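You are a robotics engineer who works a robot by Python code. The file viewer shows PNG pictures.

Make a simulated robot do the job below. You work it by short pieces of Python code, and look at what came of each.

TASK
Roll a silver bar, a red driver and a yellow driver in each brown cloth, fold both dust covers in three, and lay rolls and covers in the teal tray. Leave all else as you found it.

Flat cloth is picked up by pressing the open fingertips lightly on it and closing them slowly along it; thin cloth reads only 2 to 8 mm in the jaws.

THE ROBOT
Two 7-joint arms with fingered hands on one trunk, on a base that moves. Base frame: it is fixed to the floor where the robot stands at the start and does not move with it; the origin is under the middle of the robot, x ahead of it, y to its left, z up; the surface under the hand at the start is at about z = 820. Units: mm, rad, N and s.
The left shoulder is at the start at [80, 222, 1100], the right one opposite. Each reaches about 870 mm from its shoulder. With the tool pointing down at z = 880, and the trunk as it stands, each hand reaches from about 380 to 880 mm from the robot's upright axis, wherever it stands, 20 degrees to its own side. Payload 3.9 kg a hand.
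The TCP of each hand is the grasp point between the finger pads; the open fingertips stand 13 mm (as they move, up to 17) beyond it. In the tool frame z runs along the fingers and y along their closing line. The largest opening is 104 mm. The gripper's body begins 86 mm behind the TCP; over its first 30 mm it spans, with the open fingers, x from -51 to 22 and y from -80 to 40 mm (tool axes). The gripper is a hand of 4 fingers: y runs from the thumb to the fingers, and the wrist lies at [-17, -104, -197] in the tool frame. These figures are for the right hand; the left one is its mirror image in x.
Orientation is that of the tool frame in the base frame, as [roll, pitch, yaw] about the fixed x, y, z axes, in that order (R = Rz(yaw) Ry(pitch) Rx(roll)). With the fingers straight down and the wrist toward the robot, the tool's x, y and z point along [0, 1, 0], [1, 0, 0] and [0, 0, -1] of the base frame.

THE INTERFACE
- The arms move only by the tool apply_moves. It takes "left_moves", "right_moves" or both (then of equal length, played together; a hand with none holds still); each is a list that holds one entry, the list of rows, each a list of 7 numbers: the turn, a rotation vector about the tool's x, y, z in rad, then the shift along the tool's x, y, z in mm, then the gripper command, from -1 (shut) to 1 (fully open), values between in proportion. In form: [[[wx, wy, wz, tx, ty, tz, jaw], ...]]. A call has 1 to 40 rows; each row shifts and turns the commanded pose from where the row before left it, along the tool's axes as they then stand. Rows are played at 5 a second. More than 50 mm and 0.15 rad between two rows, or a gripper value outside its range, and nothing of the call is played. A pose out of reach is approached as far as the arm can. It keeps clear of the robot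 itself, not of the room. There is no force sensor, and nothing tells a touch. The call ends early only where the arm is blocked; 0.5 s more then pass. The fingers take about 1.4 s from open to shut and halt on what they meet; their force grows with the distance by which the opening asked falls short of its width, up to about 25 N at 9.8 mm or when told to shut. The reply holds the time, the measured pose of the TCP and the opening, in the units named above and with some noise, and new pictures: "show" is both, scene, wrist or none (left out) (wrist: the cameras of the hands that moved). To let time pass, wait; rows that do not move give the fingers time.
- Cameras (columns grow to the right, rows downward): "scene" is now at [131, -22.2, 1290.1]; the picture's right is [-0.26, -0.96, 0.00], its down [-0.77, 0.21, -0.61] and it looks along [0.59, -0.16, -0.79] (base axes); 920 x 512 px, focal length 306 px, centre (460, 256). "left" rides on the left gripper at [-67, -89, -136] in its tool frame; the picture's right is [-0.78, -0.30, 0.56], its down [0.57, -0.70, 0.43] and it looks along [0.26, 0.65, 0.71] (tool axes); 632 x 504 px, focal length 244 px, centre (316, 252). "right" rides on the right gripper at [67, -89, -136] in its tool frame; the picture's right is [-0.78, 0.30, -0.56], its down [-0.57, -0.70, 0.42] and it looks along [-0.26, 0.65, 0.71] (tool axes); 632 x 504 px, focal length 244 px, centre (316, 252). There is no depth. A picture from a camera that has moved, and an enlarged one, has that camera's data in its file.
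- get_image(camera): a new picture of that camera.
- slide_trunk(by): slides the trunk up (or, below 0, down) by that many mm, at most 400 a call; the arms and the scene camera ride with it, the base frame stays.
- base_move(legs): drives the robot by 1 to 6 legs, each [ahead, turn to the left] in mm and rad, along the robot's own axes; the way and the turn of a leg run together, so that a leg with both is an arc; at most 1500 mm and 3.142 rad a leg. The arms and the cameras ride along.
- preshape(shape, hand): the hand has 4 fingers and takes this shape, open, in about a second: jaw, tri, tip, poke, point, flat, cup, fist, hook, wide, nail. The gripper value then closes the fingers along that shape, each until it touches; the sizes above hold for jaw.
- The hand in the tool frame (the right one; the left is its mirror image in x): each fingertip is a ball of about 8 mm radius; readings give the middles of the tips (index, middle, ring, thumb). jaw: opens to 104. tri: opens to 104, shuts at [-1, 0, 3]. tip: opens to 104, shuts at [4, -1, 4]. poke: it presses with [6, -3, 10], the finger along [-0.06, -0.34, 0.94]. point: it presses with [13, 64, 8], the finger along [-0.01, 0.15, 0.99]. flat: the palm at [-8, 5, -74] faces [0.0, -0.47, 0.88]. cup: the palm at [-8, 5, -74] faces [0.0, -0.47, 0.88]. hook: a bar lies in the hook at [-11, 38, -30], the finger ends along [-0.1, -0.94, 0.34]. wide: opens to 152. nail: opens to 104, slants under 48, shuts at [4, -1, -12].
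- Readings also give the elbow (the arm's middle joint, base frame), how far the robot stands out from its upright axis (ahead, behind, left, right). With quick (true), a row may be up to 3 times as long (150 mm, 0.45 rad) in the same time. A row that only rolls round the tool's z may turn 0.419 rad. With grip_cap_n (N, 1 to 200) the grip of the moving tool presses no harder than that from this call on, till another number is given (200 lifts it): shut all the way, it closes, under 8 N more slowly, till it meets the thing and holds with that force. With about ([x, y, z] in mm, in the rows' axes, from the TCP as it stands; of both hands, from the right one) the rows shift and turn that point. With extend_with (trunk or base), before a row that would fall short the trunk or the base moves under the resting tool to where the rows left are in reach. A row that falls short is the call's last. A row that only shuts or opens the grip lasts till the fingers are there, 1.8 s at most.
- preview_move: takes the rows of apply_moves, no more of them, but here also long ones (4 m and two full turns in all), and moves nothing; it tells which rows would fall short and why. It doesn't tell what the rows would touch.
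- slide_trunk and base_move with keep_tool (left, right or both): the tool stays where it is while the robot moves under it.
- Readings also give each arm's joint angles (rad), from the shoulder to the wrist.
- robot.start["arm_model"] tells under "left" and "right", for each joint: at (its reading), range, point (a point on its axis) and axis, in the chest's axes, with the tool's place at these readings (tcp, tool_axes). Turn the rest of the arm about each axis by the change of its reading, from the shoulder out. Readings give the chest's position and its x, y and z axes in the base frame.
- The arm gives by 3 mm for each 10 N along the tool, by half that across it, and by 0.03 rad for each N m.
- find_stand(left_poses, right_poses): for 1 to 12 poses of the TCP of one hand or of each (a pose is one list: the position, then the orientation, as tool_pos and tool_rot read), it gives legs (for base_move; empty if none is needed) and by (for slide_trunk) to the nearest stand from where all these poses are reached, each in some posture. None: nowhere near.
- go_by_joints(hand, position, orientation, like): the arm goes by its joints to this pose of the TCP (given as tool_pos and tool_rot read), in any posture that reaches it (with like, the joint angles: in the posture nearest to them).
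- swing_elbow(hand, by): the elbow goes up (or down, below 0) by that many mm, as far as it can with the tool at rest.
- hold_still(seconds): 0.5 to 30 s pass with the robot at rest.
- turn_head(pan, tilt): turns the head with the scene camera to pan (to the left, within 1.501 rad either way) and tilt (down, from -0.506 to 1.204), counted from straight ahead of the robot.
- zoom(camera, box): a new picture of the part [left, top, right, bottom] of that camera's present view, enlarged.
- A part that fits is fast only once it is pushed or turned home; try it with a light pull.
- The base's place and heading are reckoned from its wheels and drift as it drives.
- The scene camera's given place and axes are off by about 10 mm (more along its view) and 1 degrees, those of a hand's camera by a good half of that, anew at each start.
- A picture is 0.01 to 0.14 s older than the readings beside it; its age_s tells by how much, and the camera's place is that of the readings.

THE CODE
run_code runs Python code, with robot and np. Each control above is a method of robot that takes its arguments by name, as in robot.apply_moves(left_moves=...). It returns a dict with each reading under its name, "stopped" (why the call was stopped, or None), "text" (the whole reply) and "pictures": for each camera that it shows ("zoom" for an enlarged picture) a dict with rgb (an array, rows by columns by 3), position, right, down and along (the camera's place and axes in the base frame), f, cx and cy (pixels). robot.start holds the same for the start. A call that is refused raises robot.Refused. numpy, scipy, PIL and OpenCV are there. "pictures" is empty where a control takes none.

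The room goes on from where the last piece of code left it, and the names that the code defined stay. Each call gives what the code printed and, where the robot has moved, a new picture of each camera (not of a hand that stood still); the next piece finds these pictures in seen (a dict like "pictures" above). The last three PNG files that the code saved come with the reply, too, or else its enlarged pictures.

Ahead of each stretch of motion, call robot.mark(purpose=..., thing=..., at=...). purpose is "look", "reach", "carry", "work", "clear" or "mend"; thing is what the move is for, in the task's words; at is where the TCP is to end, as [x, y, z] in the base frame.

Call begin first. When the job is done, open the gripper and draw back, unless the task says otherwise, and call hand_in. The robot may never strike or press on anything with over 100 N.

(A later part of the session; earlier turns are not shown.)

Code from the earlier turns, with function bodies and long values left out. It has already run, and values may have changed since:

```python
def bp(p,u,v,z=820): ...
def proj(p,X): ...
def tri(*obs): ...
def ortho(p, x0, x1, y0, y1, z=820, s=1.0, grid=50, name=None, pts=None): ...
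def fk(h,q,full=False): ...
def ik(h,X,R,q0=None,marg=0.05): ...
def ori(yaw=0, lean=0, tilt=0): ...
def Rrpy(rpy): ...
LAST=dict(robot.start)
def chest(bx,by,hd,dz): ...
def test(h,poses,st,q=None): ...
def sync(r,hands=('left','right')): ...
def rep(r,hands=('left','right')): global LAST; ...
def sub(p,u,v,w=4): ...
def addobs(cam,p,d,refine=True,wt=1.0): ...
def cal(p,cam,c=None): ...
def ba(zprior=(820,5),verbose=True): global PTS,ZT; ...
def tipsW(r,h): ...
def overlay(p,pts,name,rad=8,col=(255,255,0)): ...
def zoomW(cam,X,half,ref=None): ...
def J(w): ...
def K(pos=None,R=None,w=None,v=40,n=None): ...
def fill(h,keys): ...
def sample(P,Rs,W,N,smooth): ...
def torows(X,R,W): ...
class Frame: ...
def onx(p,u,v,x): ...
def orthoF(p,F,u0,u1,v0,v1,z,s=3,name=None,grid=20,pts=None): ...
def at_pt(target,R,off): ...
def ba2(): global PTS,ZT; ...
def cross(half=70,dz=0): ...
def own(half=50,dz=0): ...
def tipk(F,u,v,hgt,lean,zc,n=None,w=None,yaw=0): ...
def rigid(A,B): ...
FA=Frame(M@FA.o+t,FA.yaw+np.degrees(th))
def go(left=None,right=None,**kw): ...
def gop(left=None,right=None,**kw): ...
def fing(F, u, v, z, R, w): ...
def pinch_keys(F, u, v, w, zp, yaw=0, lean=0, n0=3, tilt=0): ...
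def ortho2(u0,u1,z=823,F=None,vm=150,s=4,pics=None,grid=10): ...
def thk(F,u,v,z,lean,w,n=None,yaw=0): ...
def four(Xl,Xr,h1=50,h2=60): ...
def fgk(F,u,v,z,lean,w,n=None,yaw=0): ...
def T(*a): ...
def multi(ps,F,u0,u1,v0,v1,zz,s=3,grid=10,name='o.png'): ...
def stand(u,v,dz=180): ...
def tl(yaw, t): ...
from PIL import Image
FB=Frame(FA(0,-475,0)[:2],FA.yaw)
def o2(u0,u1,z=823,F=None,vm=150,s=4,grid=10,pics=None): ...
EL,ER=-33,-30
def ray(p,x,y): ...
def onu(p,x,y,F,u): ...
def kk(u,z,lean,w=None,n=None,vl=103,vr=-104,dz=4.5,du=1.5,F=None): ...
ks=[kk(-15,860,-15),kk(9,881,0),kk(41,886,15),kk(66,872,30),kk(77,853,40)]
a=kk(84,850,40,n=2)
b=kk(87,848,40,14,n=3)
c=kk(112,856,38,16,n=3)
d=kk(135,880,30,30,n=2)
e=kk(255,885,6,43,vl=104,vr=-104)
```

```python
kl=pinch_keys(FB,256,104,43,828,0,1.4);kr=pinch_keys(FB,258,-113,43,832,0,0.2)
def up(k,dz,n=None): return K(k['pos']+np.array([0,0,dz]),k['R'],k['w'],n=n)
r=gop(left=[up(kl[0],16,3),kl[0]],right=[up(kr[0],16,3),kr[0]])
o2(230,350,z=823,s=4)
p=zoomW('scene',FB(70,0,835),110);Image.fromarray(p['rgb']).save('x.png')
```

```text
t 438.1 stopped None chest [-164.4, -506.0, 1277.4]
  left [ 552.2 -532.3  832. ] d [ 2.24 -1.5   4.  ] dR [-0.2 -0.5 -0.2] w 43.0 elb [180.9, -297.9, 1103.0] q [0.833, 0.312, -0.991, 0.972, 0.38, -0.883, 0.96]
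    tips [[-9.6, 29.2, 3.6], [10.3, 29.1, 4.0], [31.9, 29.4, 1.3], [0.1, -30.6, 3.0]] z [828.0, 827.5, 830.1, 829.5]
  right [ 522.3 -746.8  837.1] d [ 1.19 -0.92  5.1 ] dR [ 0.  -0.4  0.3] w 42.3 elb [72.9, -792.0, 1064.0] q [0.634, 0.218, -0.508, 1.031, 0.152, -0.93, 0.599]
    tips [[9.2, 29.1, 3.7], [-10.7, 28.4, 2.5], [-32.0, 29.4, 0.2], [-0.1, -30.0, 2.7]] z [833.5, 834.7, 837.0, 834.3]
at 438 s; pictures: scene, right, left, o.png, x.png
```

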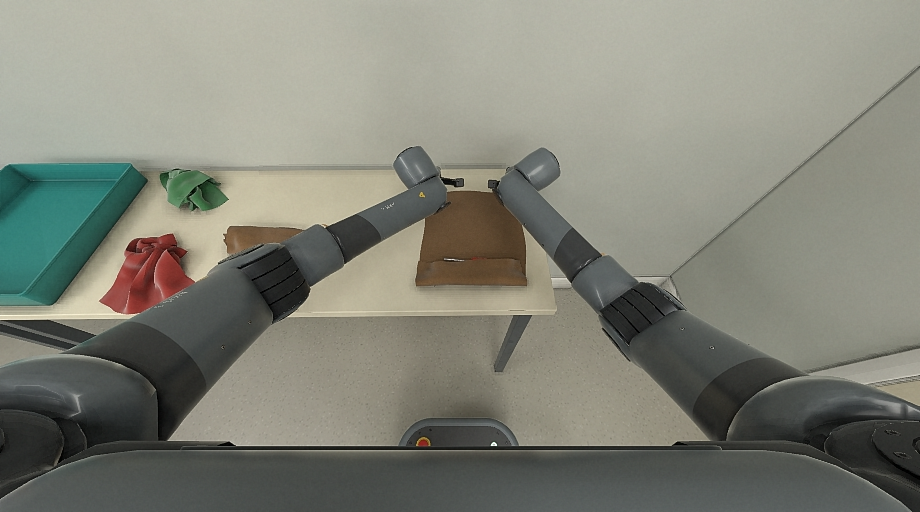

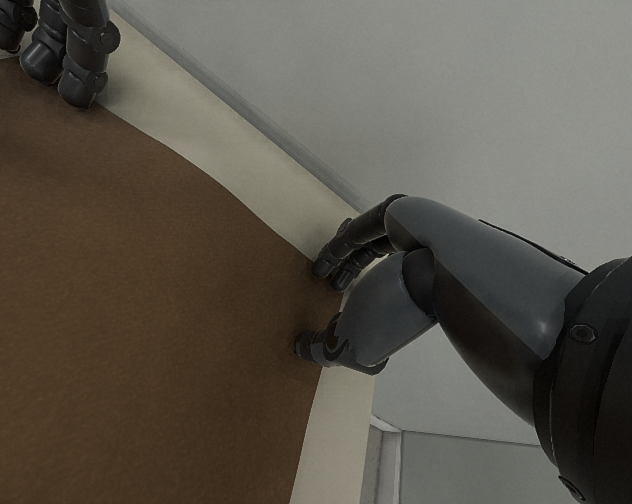

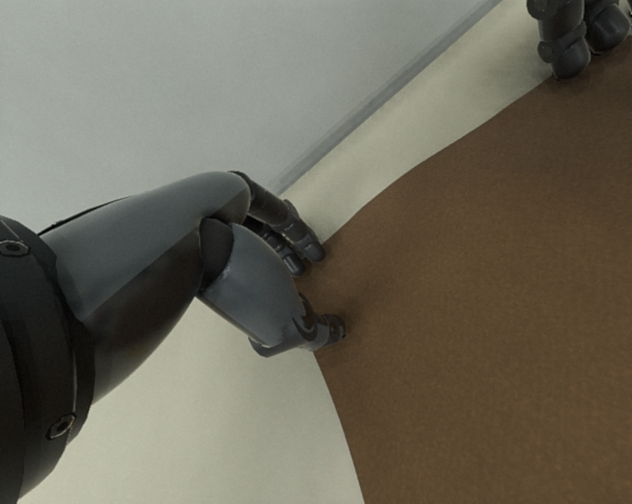

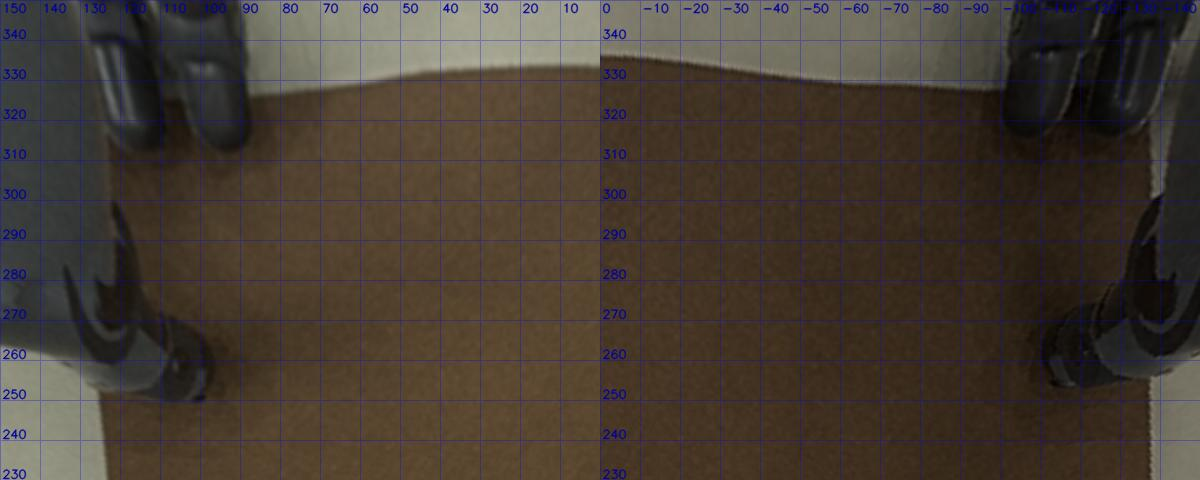

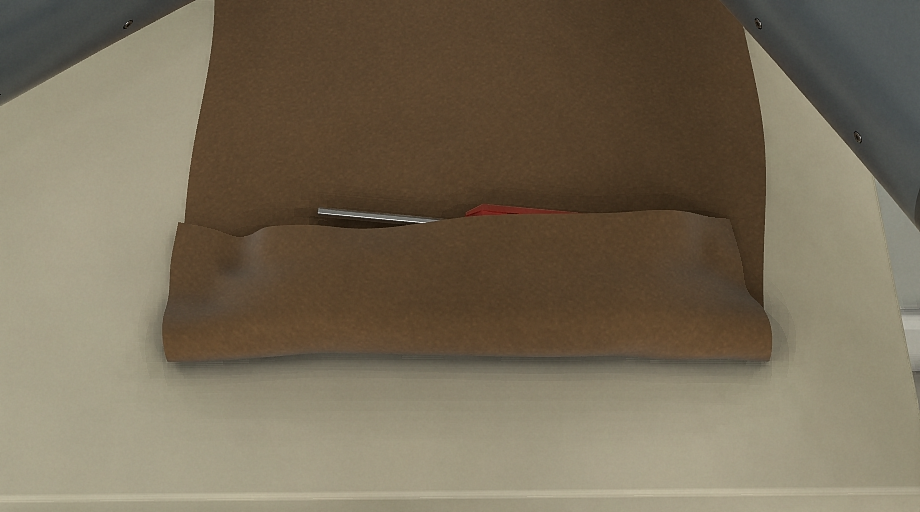

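```python
kl=pinch_keys(FB,256,104,43,828.7,0,1.4);kr=pinch_keys(FB,258,-113,43,833,0,0.2)
r=gop(left=kl[2:],right=kr[2:],grip_cap_n=15)
four(FB(266,104,835),FB(268,-113,838),50,60)
```

```text
t 441.0 stopped None chest [-163.1, -506.3, 1276.5]
  left [ 531.7 -530.   830.9] d [ 2.03 -2.12  2.2 ] dR [-0.3 -0.1 -0.4] w 4.1 elb [174.0, -277.2, 1093.9] q [0.78, 0.372, -1.002, 1.112, 0.353, -0.937, 1.007]
    tips [[-7.2, 7.7, 3.7], [11.0, 5.3, 1.6], [29.7, 3.6, 0.1], [0.3, -6.3, 1.6]] z [827.1, 829.1, 830.6, 829.4]
  right [ 503.  -742.2  836.1] d [2.18 0.77 3.1 ] dR [ 0.1 -0.4  0.3] w 8.7 elb [53.0, -798.0, 1049.0] q [0.553, 0.234, -0.504, 1.161, 0.119, -0.977, 0.613]
    tips [[8.0, 11.5, 3.1], [-11.2, 8.7, 1.7], [-29.5, 7.0, 0.1], [1.2, -3.2, -1.1]] z [833.1, 834.4, 835.9, 837.2]
at 441 s; pictures: scene, right, left, x.png
```

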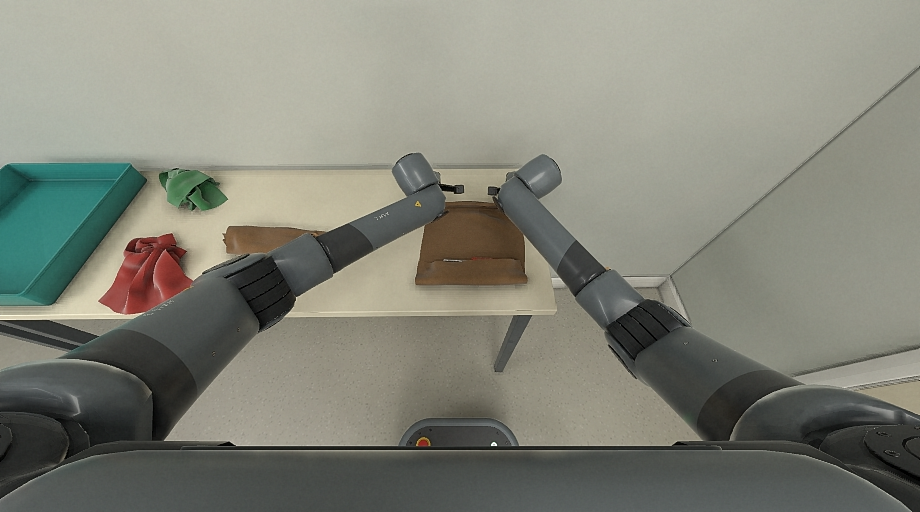

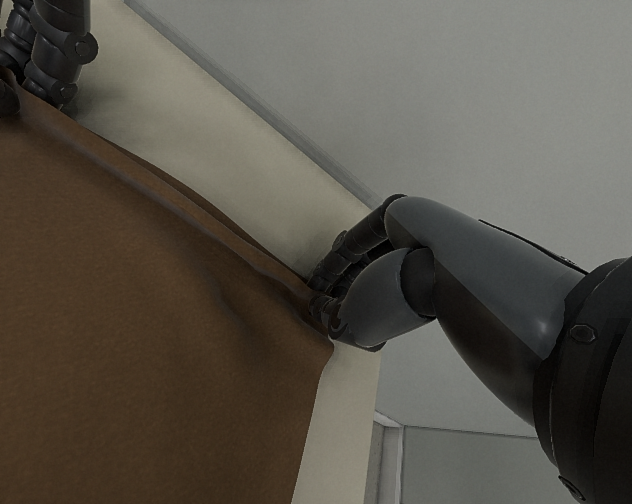

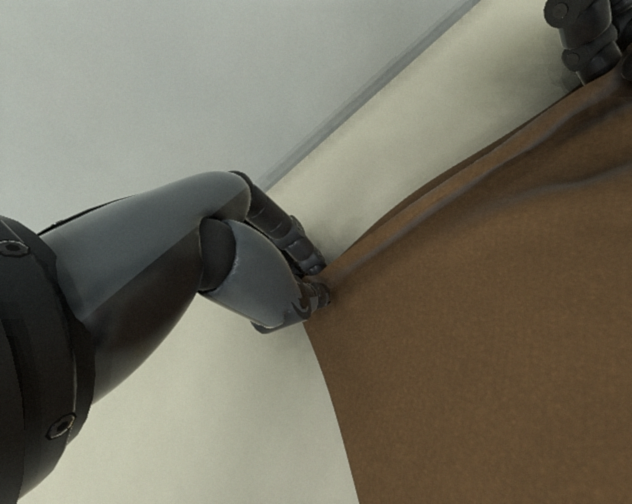

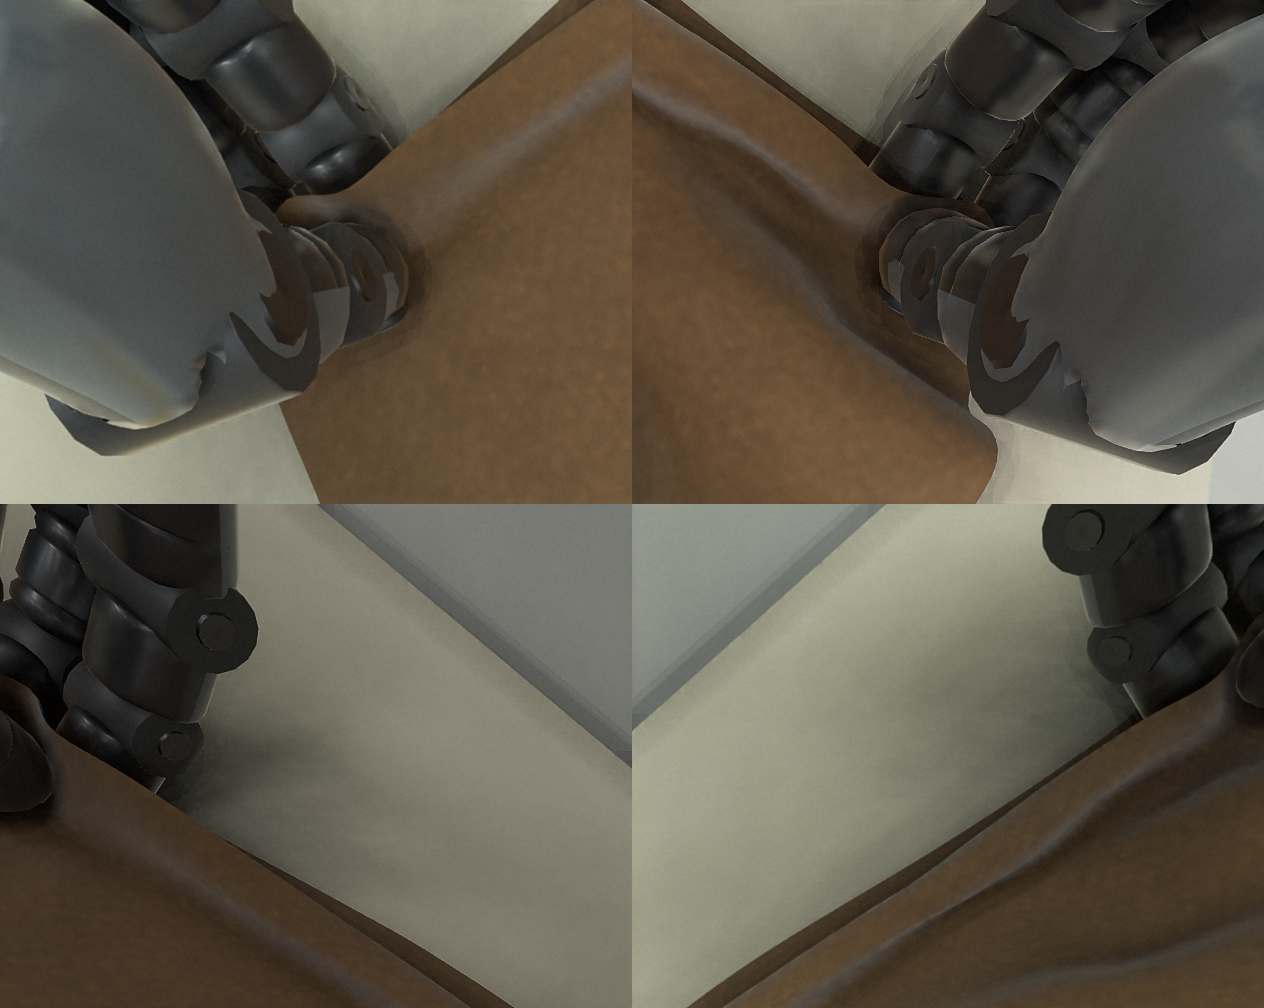

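```python
def k2(u,z,lean,w=None,n=None): return kk(u,z,lean,w,n,vl=106,vr=-113,du=1.5)
ks=[k2(256,848,0,n=2),k2(228,912,-4),k2(176,958,-10),k2(98,979,-16),k2(32,961,-22),k2(-11,921,-26),k2(-30,878,-28)]
robot.mark(purpose='work',thing='brown cloth long end over the bundle',at=list(map(float,ks[-1][0]['pos'])))
r=gop(left=[k[0] for k in ks],right=[k[1] for k in ks])
p=zoomW('scene',FB(50,0,835),110);Image.fromarray(p['rgb']).save('x.png')
```

```text
t 444.5 stopped None chest [-161.9, -506.8, 1276.7]
  left [ 238.9 -485.7  878.2] d [ 1.45 -1.78  0.2 ] dR [-0.4 -0.1 -0.1] w 0.5 elb [-9.0, -109.9, 1059.0] q [0.059, 0.819, -1.285, 2.098, -0.92, -1.236, 1.705]
    tips [[-8.0, 7.0, 3.9], [10.9, 6.1, 2.4], [29.3, 1.5, 0.9], [0.3, -6.3, 1.6]] z [878.1, 878.9, 877.9, 873.8]
  right [ 209.1 -700.5  882.2] d [ 1.28  0.41 -0.3 ] dR [0.2 0.1 0.2] w 8.5 elb [-296.8, -804.0, 1049.0] q [-0.627, 0.426, -0.625, 2.129, -1.075, -0.586, 1.246]
    tips [[8.3, 10.3, 3.4], [-11.2, 8.7, 1.7], [-29.5, 7.0, 0.1], [0.0, -1.7, -1.3]] z [884.0, 884.7, 885.3, 882.6]
at 445 s; pictures: scene, right, left, x.png
```

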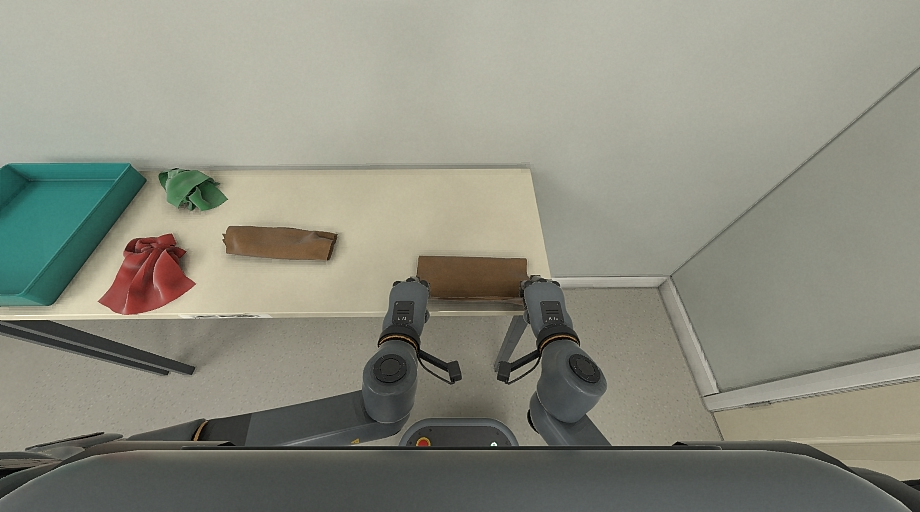

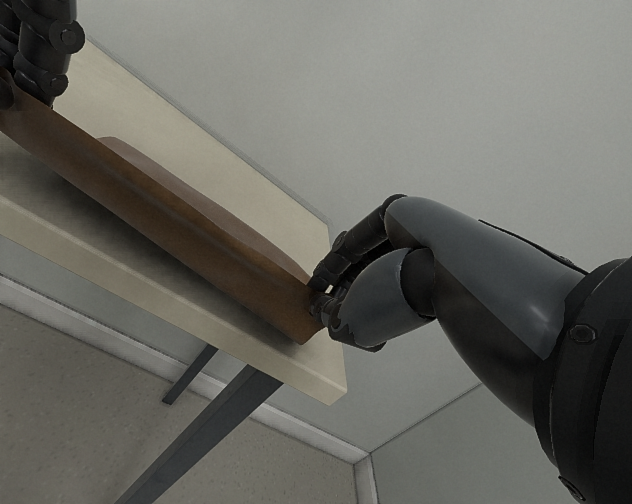

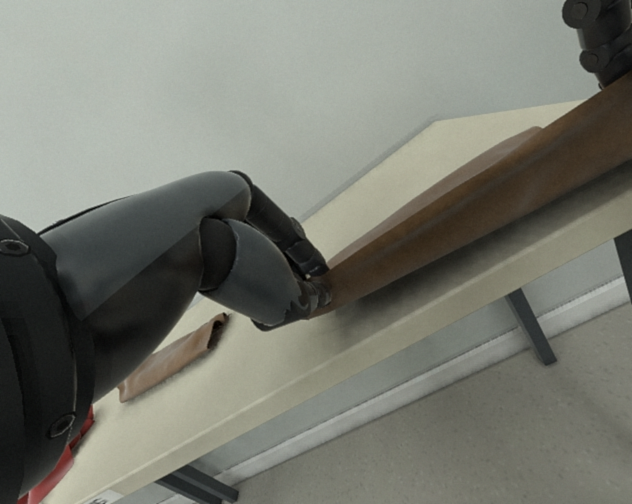

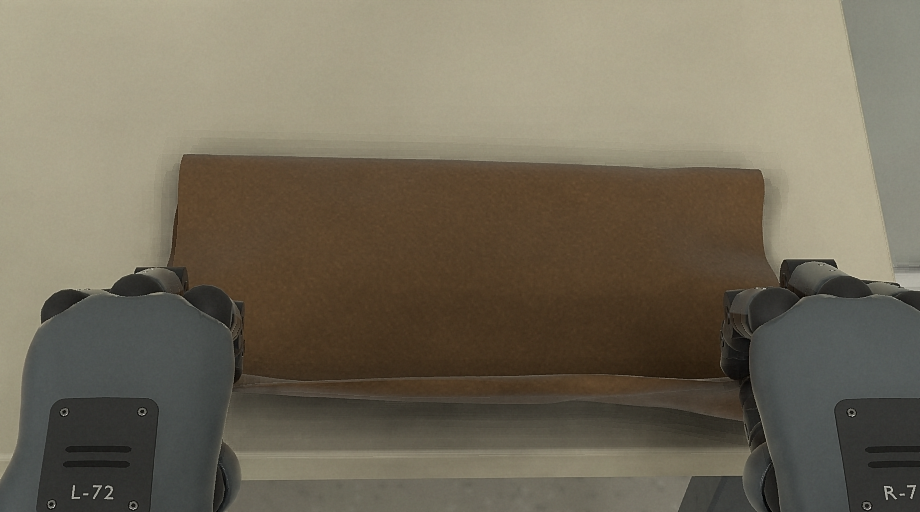

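```python
orthoF(p,FB,-60,140,-160,160,840,s=3.5,name='o.png',grid=10)
zl=zoomW('left',FB(20,20,845),120);zr=zoomW('right',FB(20,-20,845),120)
Image.fromarray(np.hstack([zl['rgb'],zr['rgb']])).save('x.png')
```

```text
at 445 s; pictures: o.png, x.png
```

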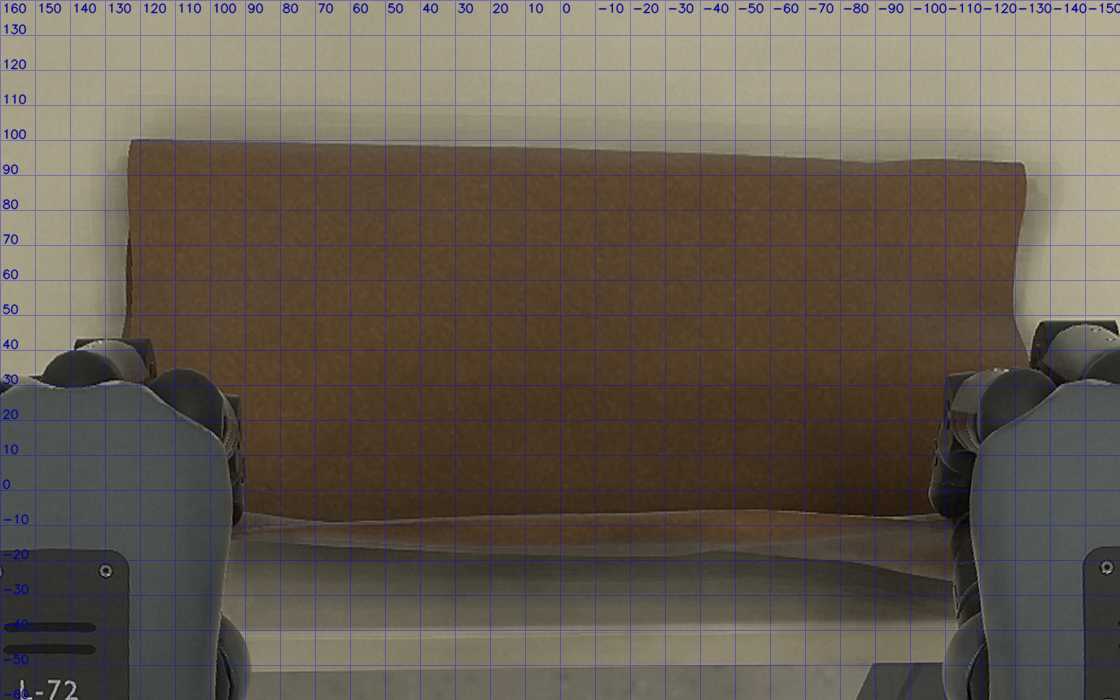

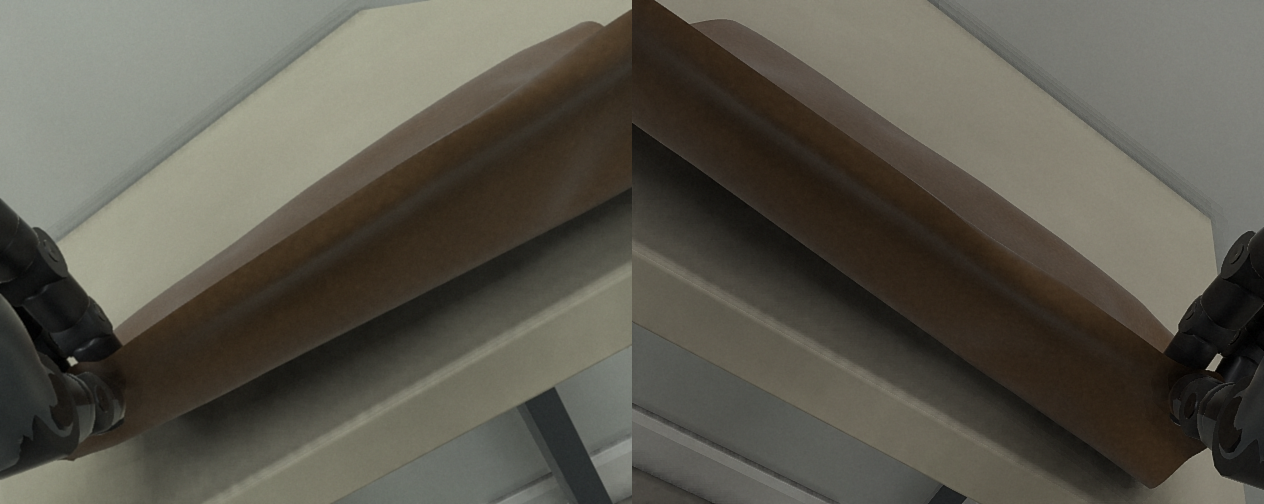

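```python
ks=[k2(-42,858,-28,n=2),k2(-39,840,-28,n=2)]
robot.mark(purpose='work',thing='brown cloth long end over the bundle',at=list(map(float,ks[-1][0]['pos'])))
r=gop(left=[k[0] for k in ks],right=[k[1] for k in ks],quiet=True)
robot.mark(purpose='reach',thing='ends of the cloth bundle',at=list(map(float,FB(64,105,831))))
ks=[k2(-49,838,-26,26,n=3),k2(-50,862,-22,40,n=2),k2(-10,895,-10,70),kk(60,890,1,86,vl=105,vr=-112,du=1)]
r=gop(left=[k[0] for k in ks],right=[k[1] for k in ks])
o2(-60,150,z=835,s=4)
```

```text
t 449.0 stopped None chest [-162.3, -506.4, 1277.6]
  left [ 329.6 -498.6  888.1] d [ 3.2 -0.9 -1.9] dR [-0.3 -0.1 -0.1] w 87.2 elb [79.9, -155.1, 1064.1] q [0.361, 0.7, -1.011, 2.068, 0.079, -1.367, 1.227]
    tips [[-10.8, 51.6, 4.0], [11.3, 51.3, 4.2], [33.6, 50.6, 0.1], [1.1, -51.9, 3.4]] z [883.3, 883.0, 887.0, 885.5]
  right [ 298.4 -713.5  892.1] d [ 1.85 -0.86 -2.4 ] dR [ 0.  0. -0.] w 87.4 elb [-120.0, -829.2, 1002.1] q [-0.026, 0.37, -0.564, 2.087, -0.082, -1.353, 0.672]
    tips [[11.2, 50.2, 3.9], [-10.7, 49.8, 3.7], [-34.5, 50.7, 0.8], [0.5, -51.9, 3.5]] z [887.3, 887.5, 890.4, 889.5]
at 449 s; pictures: scene, right, left, o.png
```

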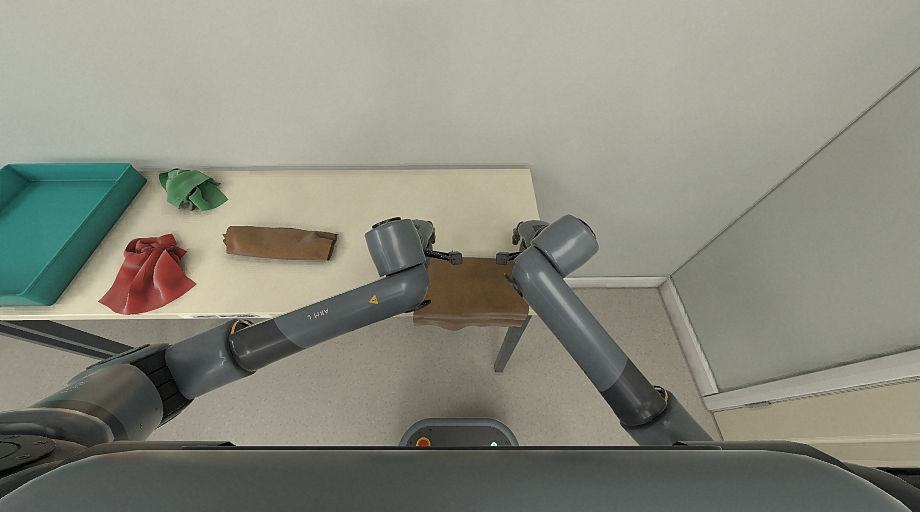

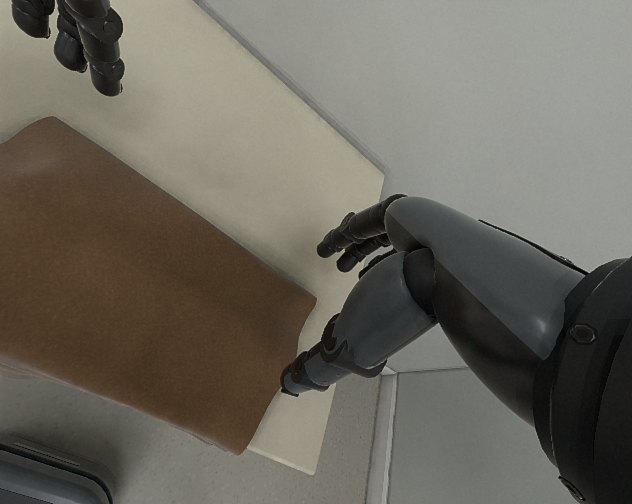

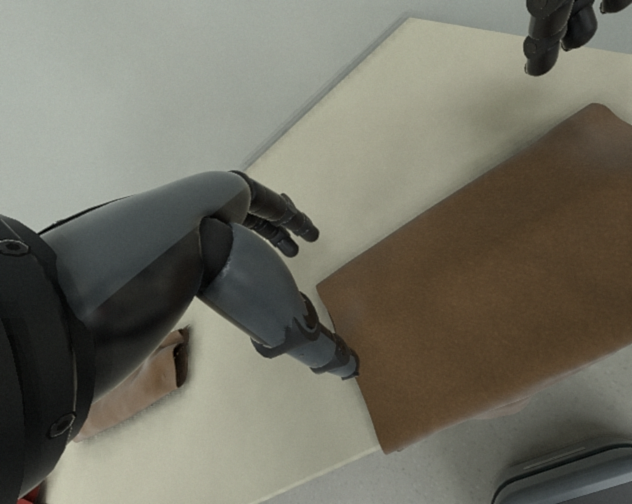

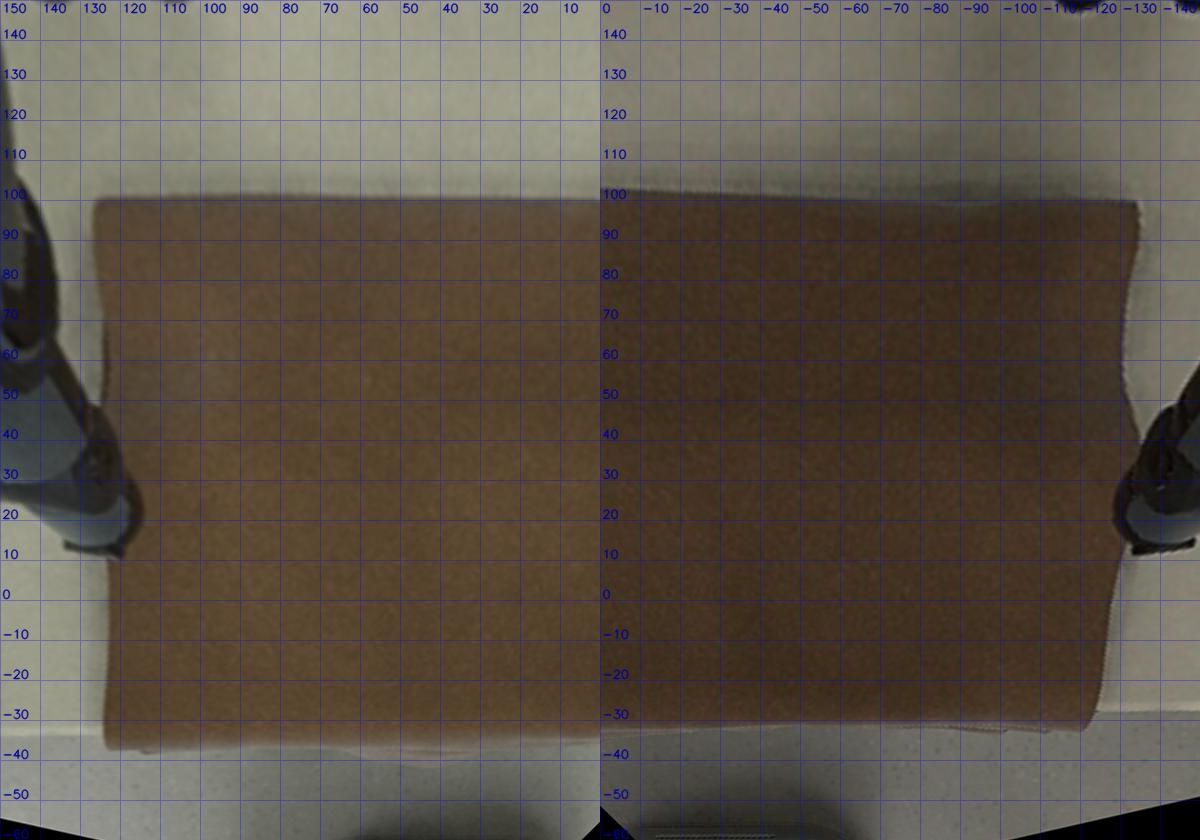

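```python
def k3(u,z,lean,w=None,n=None,dz=3.5): return kk(u,z,lean,w,n,vl=104,vr=-110,du=1,dz=dz)
ks=[k3(63,850,1,86,n=2),k3(63,831,1,86,n=3)]
r=gop(left=[k[0] for k in ks],right=[k[1] for k in ks])
r=go(left=[K(w=0,n=10)],right=[K(w=0,n=10)],grip_cap_n=25)
four(FB(64,104,835),FB(64,-110,838),60,70)
```

```text
t 450.4 stopped None chest [-163.3, -506.4, 1277.7]
  left [ 332.9 -500.5  831.1] d [ 3.68 -1.39  0.1 ] dR [-0.3 -0.3 -0. ] w 87.2 elb [69.0, -165.0, 1050.9] q [0.326, 0.649, -1.059, 1.906, -0.009, -1.227, 1.26]
    tips [[-10.8, 51.6, 4.0], [11.3, 51.3, 4.2], [33.6, 50.6, 0.1], [1.1, -51.9, 3.4]] z [826.6, 826.3, 830.3, 828.2]
  right [ 302.3 -712.6  835.8] d [ 2.49 -1.52  1.3 ] dR [-0.2 -0.7 -0.1] w 87.2 elb [-129.1, -823.2, 999.9] q [-0.056, 0.356, -0.593, 1.934, -0.14, -1.178, 0.71]
    tips [[11.2, 50.2, 3.9], [-10.5, 50.9, 4.0], [-34.5, 50.7, 0.8], [0.5, -51.9, 3.5]] z [831.6, 831.5, 834.8, 832.6]
t 456.3 stopped None chest [-163.0, -506.5, 1277.7]
  left [ 332.3 -500.3  829.9] d [ 3.08 -1.19 -1.1 ] dR [-0.3 -0.1 -0. ] w 13.6 elb [68.0, -164.0, 1051.1] q [0.323, 0.653, -1.059, 1.908, -0.007, -1.227, 1.258]
    tips [[-7.8, 14.8, 3.2], [10.8, 14.3, 2.1], [31.2, 11.2, 0.7], [-0.9, -2.3, -0.2]] z [826.5, 827.5, 828.9, 830.1]
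  right [ 302.1 -712.1  834.6] d [ 2.29 -1.02  0.1 ] dR [ 0.1 -0.3 -0. ] w 12.9 elb [-129.1, -823.2, 999.9] q [-0.056, 0.356, -0.592, 1.934, -0.133, -1.182, 0.709]
    tips [[8.3, 12.9, 3.6], [-10.4, 12.8, 1.9], [-29.6, 10.0, -0.1], [-0.4, -2.1, -2.0]] z [830.9, 832.5, 834.5, 836.6]
at 456 s; pictures: scene, right, left, x.png
```

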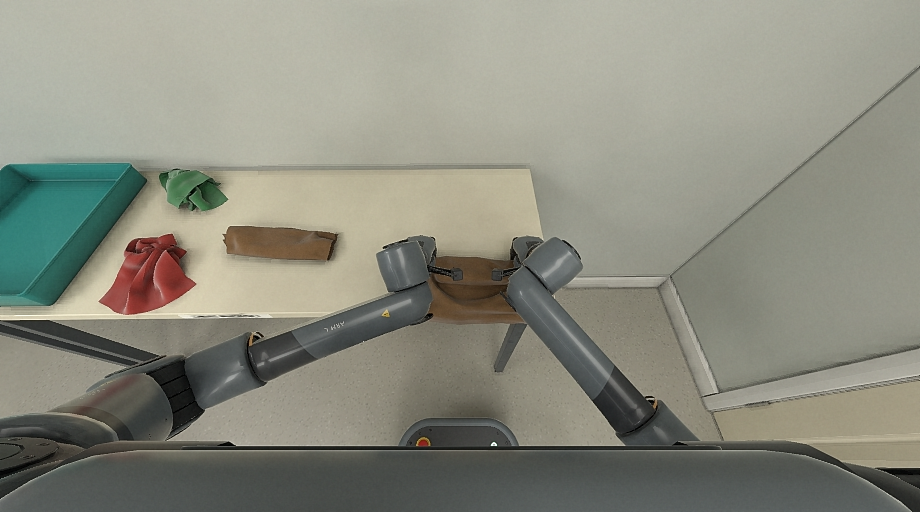

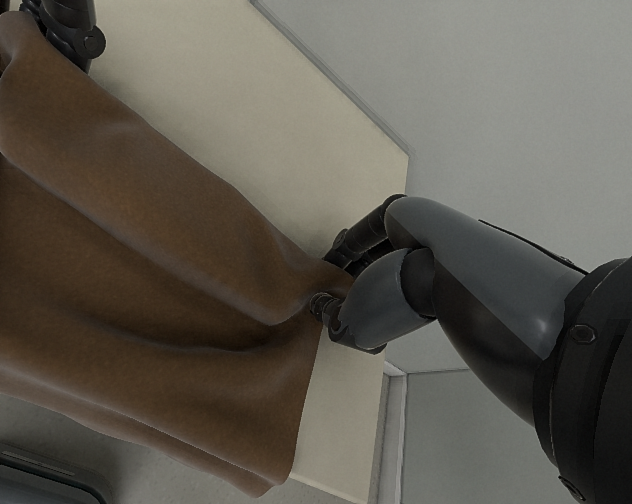

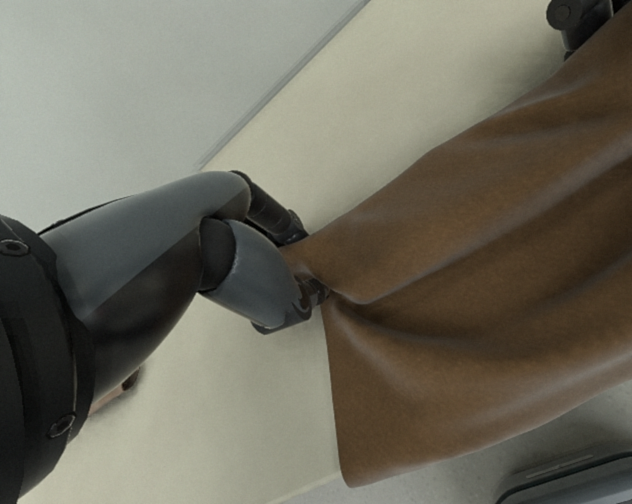

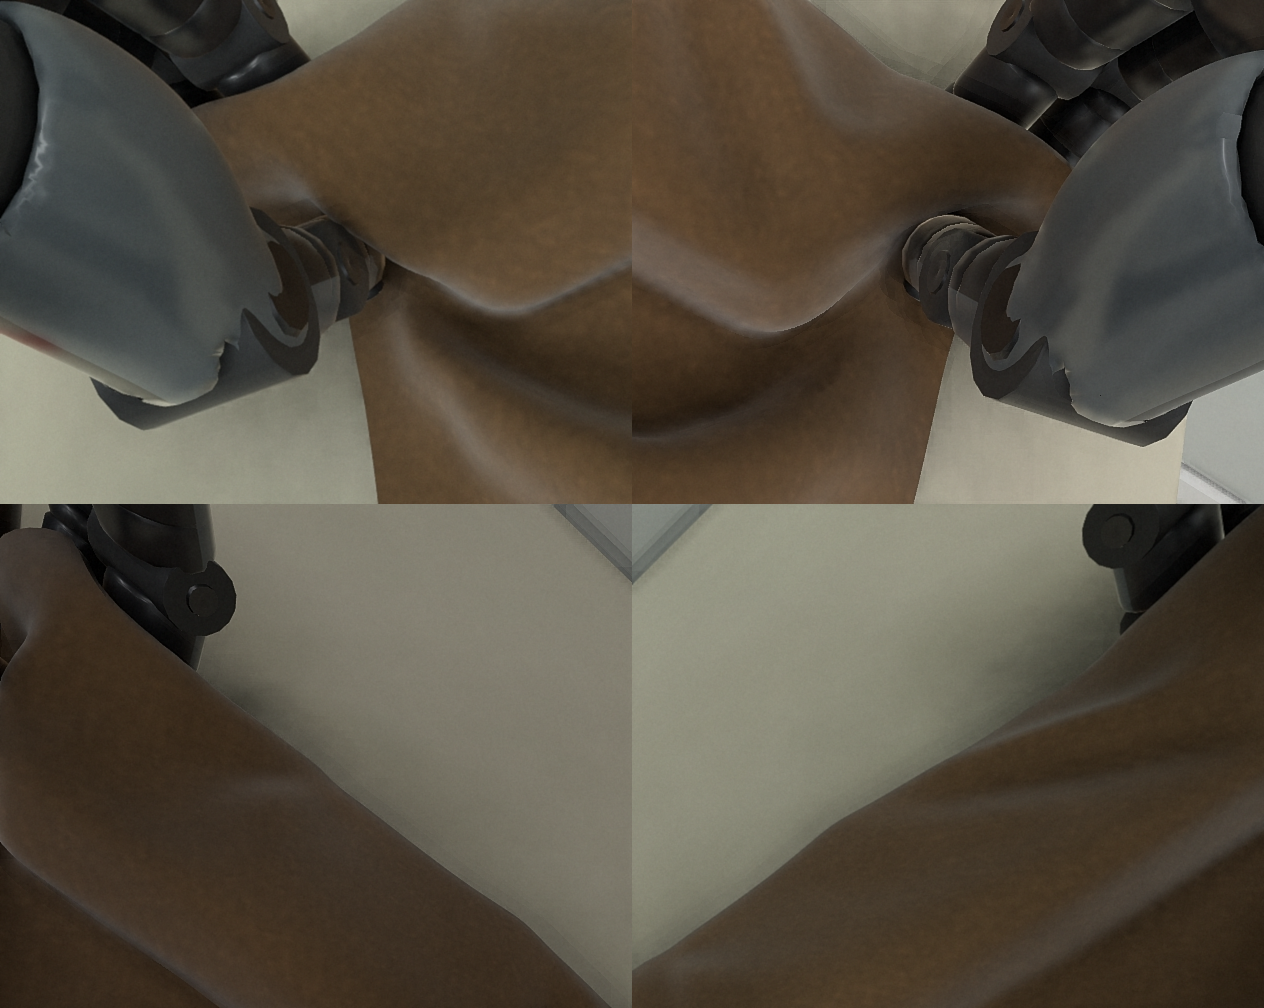

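```python
ql=np.array(LAST['left_joint angles']);qr=np.array(LAST['right_joint angles'])
for su,sv in((-340,120),(-320,60)):
  for dz in (177,):
    print(su,sv,dz)
    st=stand(su,sv,dz)
    test('left',[('hang',FA(335,110,950),FA.R(0,5)),('mid',FA(295,110,890),FA.R(0,25)),('end',FA(250,110,847),FA.R(0,45))],st,ql)
    test('right',[('hang',FA(335,-104,950),FA.R(0,5)),('mid',FA(295,-104,890),FA.R(0,25)),('end',FA(250,-104,850),FA.R(0,45))],st,qr)
```

```text
-340 120 177
left hang err 0.0 0.000 [ 0.93  0.29 -0.92  1.28  0.44 -1.32  1.01] elbow [ 361.  236. 1124.]
left mid err 0.0 0.000 [ 0.97  0.17 -0.87  1.01  0.69 -1.42  0.85] elbow [ 359.  199. 1128.]
left end err 0.4 0.002 [ 1.27 -0.03 -1.35  0.37  1.5  -1.34  0.61] elbow [ 359.  117. 1183.]
right hang err 0.0 0.000 [ 0.57  0.42 -0.34  1.48  0.36 -1.35  0.44] elbow [ 211. -304. 1067.]
right mid err 0.0 0.000 [ 0.66  0.37 -0.36  1.24  0.5  -1.53  0.38] elbow [ 235. -289. 1079.]
right end err 0.0 0.000 [ 0.79  0.31 -0.4   0.89  0.61 -1.67  0.3 ] elbow [ 267. -265. 1101.]
-320 60 177
left hang err 0.0 0.000 [ 0.81  0.46 -0.87  1.51  0.45 -1.35  0.98] elbow [ 359.  233. 1110.]
left mid err 0.0 0.000 [ 0.84  0.36 -0.85  1.29  0.7  -1.47  0.85] elbow [ 362.  202. 1108.]
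left end err 0.0 0.000 [ 0.91  0.22 -0.83  0.96  0.9  -1.59  0.71] elbow [ 365.  158. 1115.]
right hang err 0.0 0.000 [ 0.55  0.33 -0.4   1.56  0.25 -1.42  0.53] elbow [ 220. -341. 1054.]
right mid err 0.0 0.000 [ 0.62  0.28 -0.4   1.33  0.41 -1.59  0.48] elbow [ 240. -326. 1063.]
right end err 0.0 0.000 [ 0.72  0.22 -0.4   1.03  0.54 -1.74  0.42] elbow [ 265. -306. 1079.]
at 456 s; pictures: none, as the robot has not moved
```

```python
ks=[k3(68,850,1,n=3),k3(85,915,2,n=4),k3(95,990,4,n=4)]
robot.mark(purpose='carry',thing='second roll',at=list(map(float,ks[-1][0]['pos'])))
r=gop(left=[k[0] for k in ks],right=[k[1] for k in ks])
```

```text
t 460.0 stopped None chest [-161.8, -506.7, 1276.6]
  left [ 362.7 -504.4  989.3] d [ 1.8  -0.74 -0.7 ] dR [-0.1  0.  -0.3] w 6.4 elb [130.0, -173.9, 1089.0] q [0.548, 0.674, -0.84, 2.136, 0.365, -1.606, 1.117]
    tips [[-8.1, 13.8, 3.8], [11.0, 13.0, 4.7], [29.7, 7.1, 1.2], [-1.3, -1.6, 0.5]] z [984.6, 983.7, 987.5, 988.9]
  right [ 332.3 -716.7  991.9] d [ 0.82 -1.07 -1.6 ] dR [-0.  -0.  -0.1] w 4.4 elb [-37.0, -824.2, 1012.0] q [0.236, 0.318, -0.45, 2.133, 0.089, -1.695, 0.607]
    tips [[8.5, 11.6, 5.2], [-10.7, 10.6, 3.5], [-29.9, 4.6, -0.3], [-0.1, -2.5, 0.1]] z [985.9, 987.7, 991.9, 992.0]
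at 460 s; pictures: scene, right, left
```

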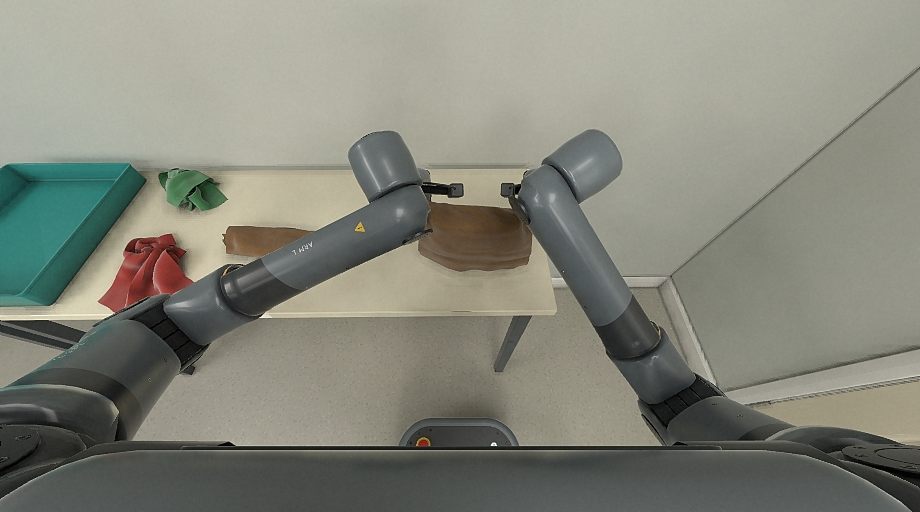

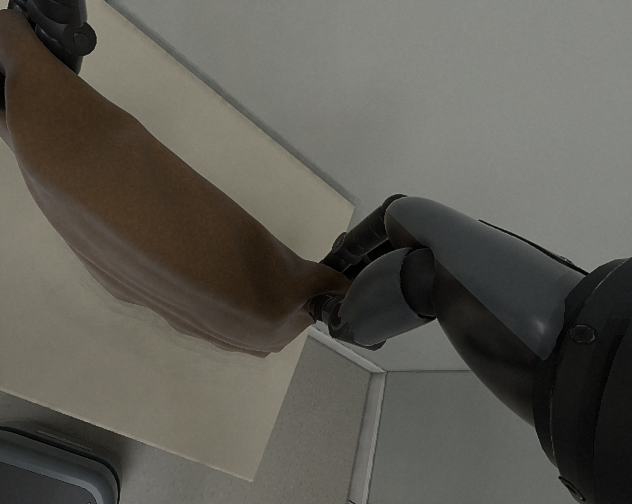

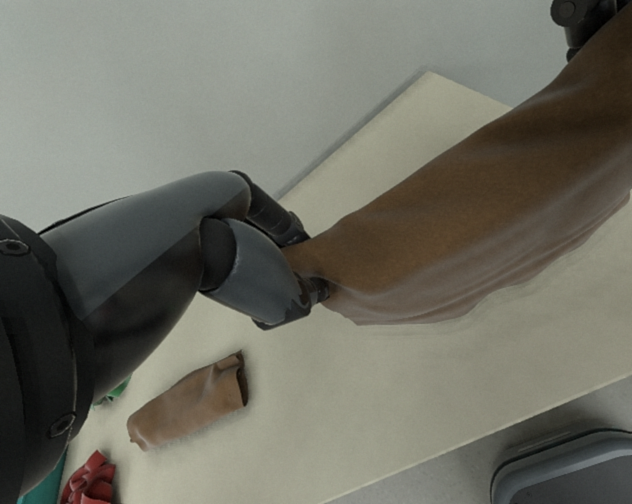

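```python
pl=cal(robot.get_image(camera='left')['pictures']['left'],'left');pr=cal(robot.get_image(camera='right')['pictures']['right'],'right');psn=zoomW('scene',FB(70,0,930),110)
multi([psn,pl,pr],FB,-20,150,-150,150,[870,890],s=1.7,grid=20)
Image.fromarray(psn['rgb']).save('x.png')
```

```text
at 467 s; pictures: o.png, x.png
```

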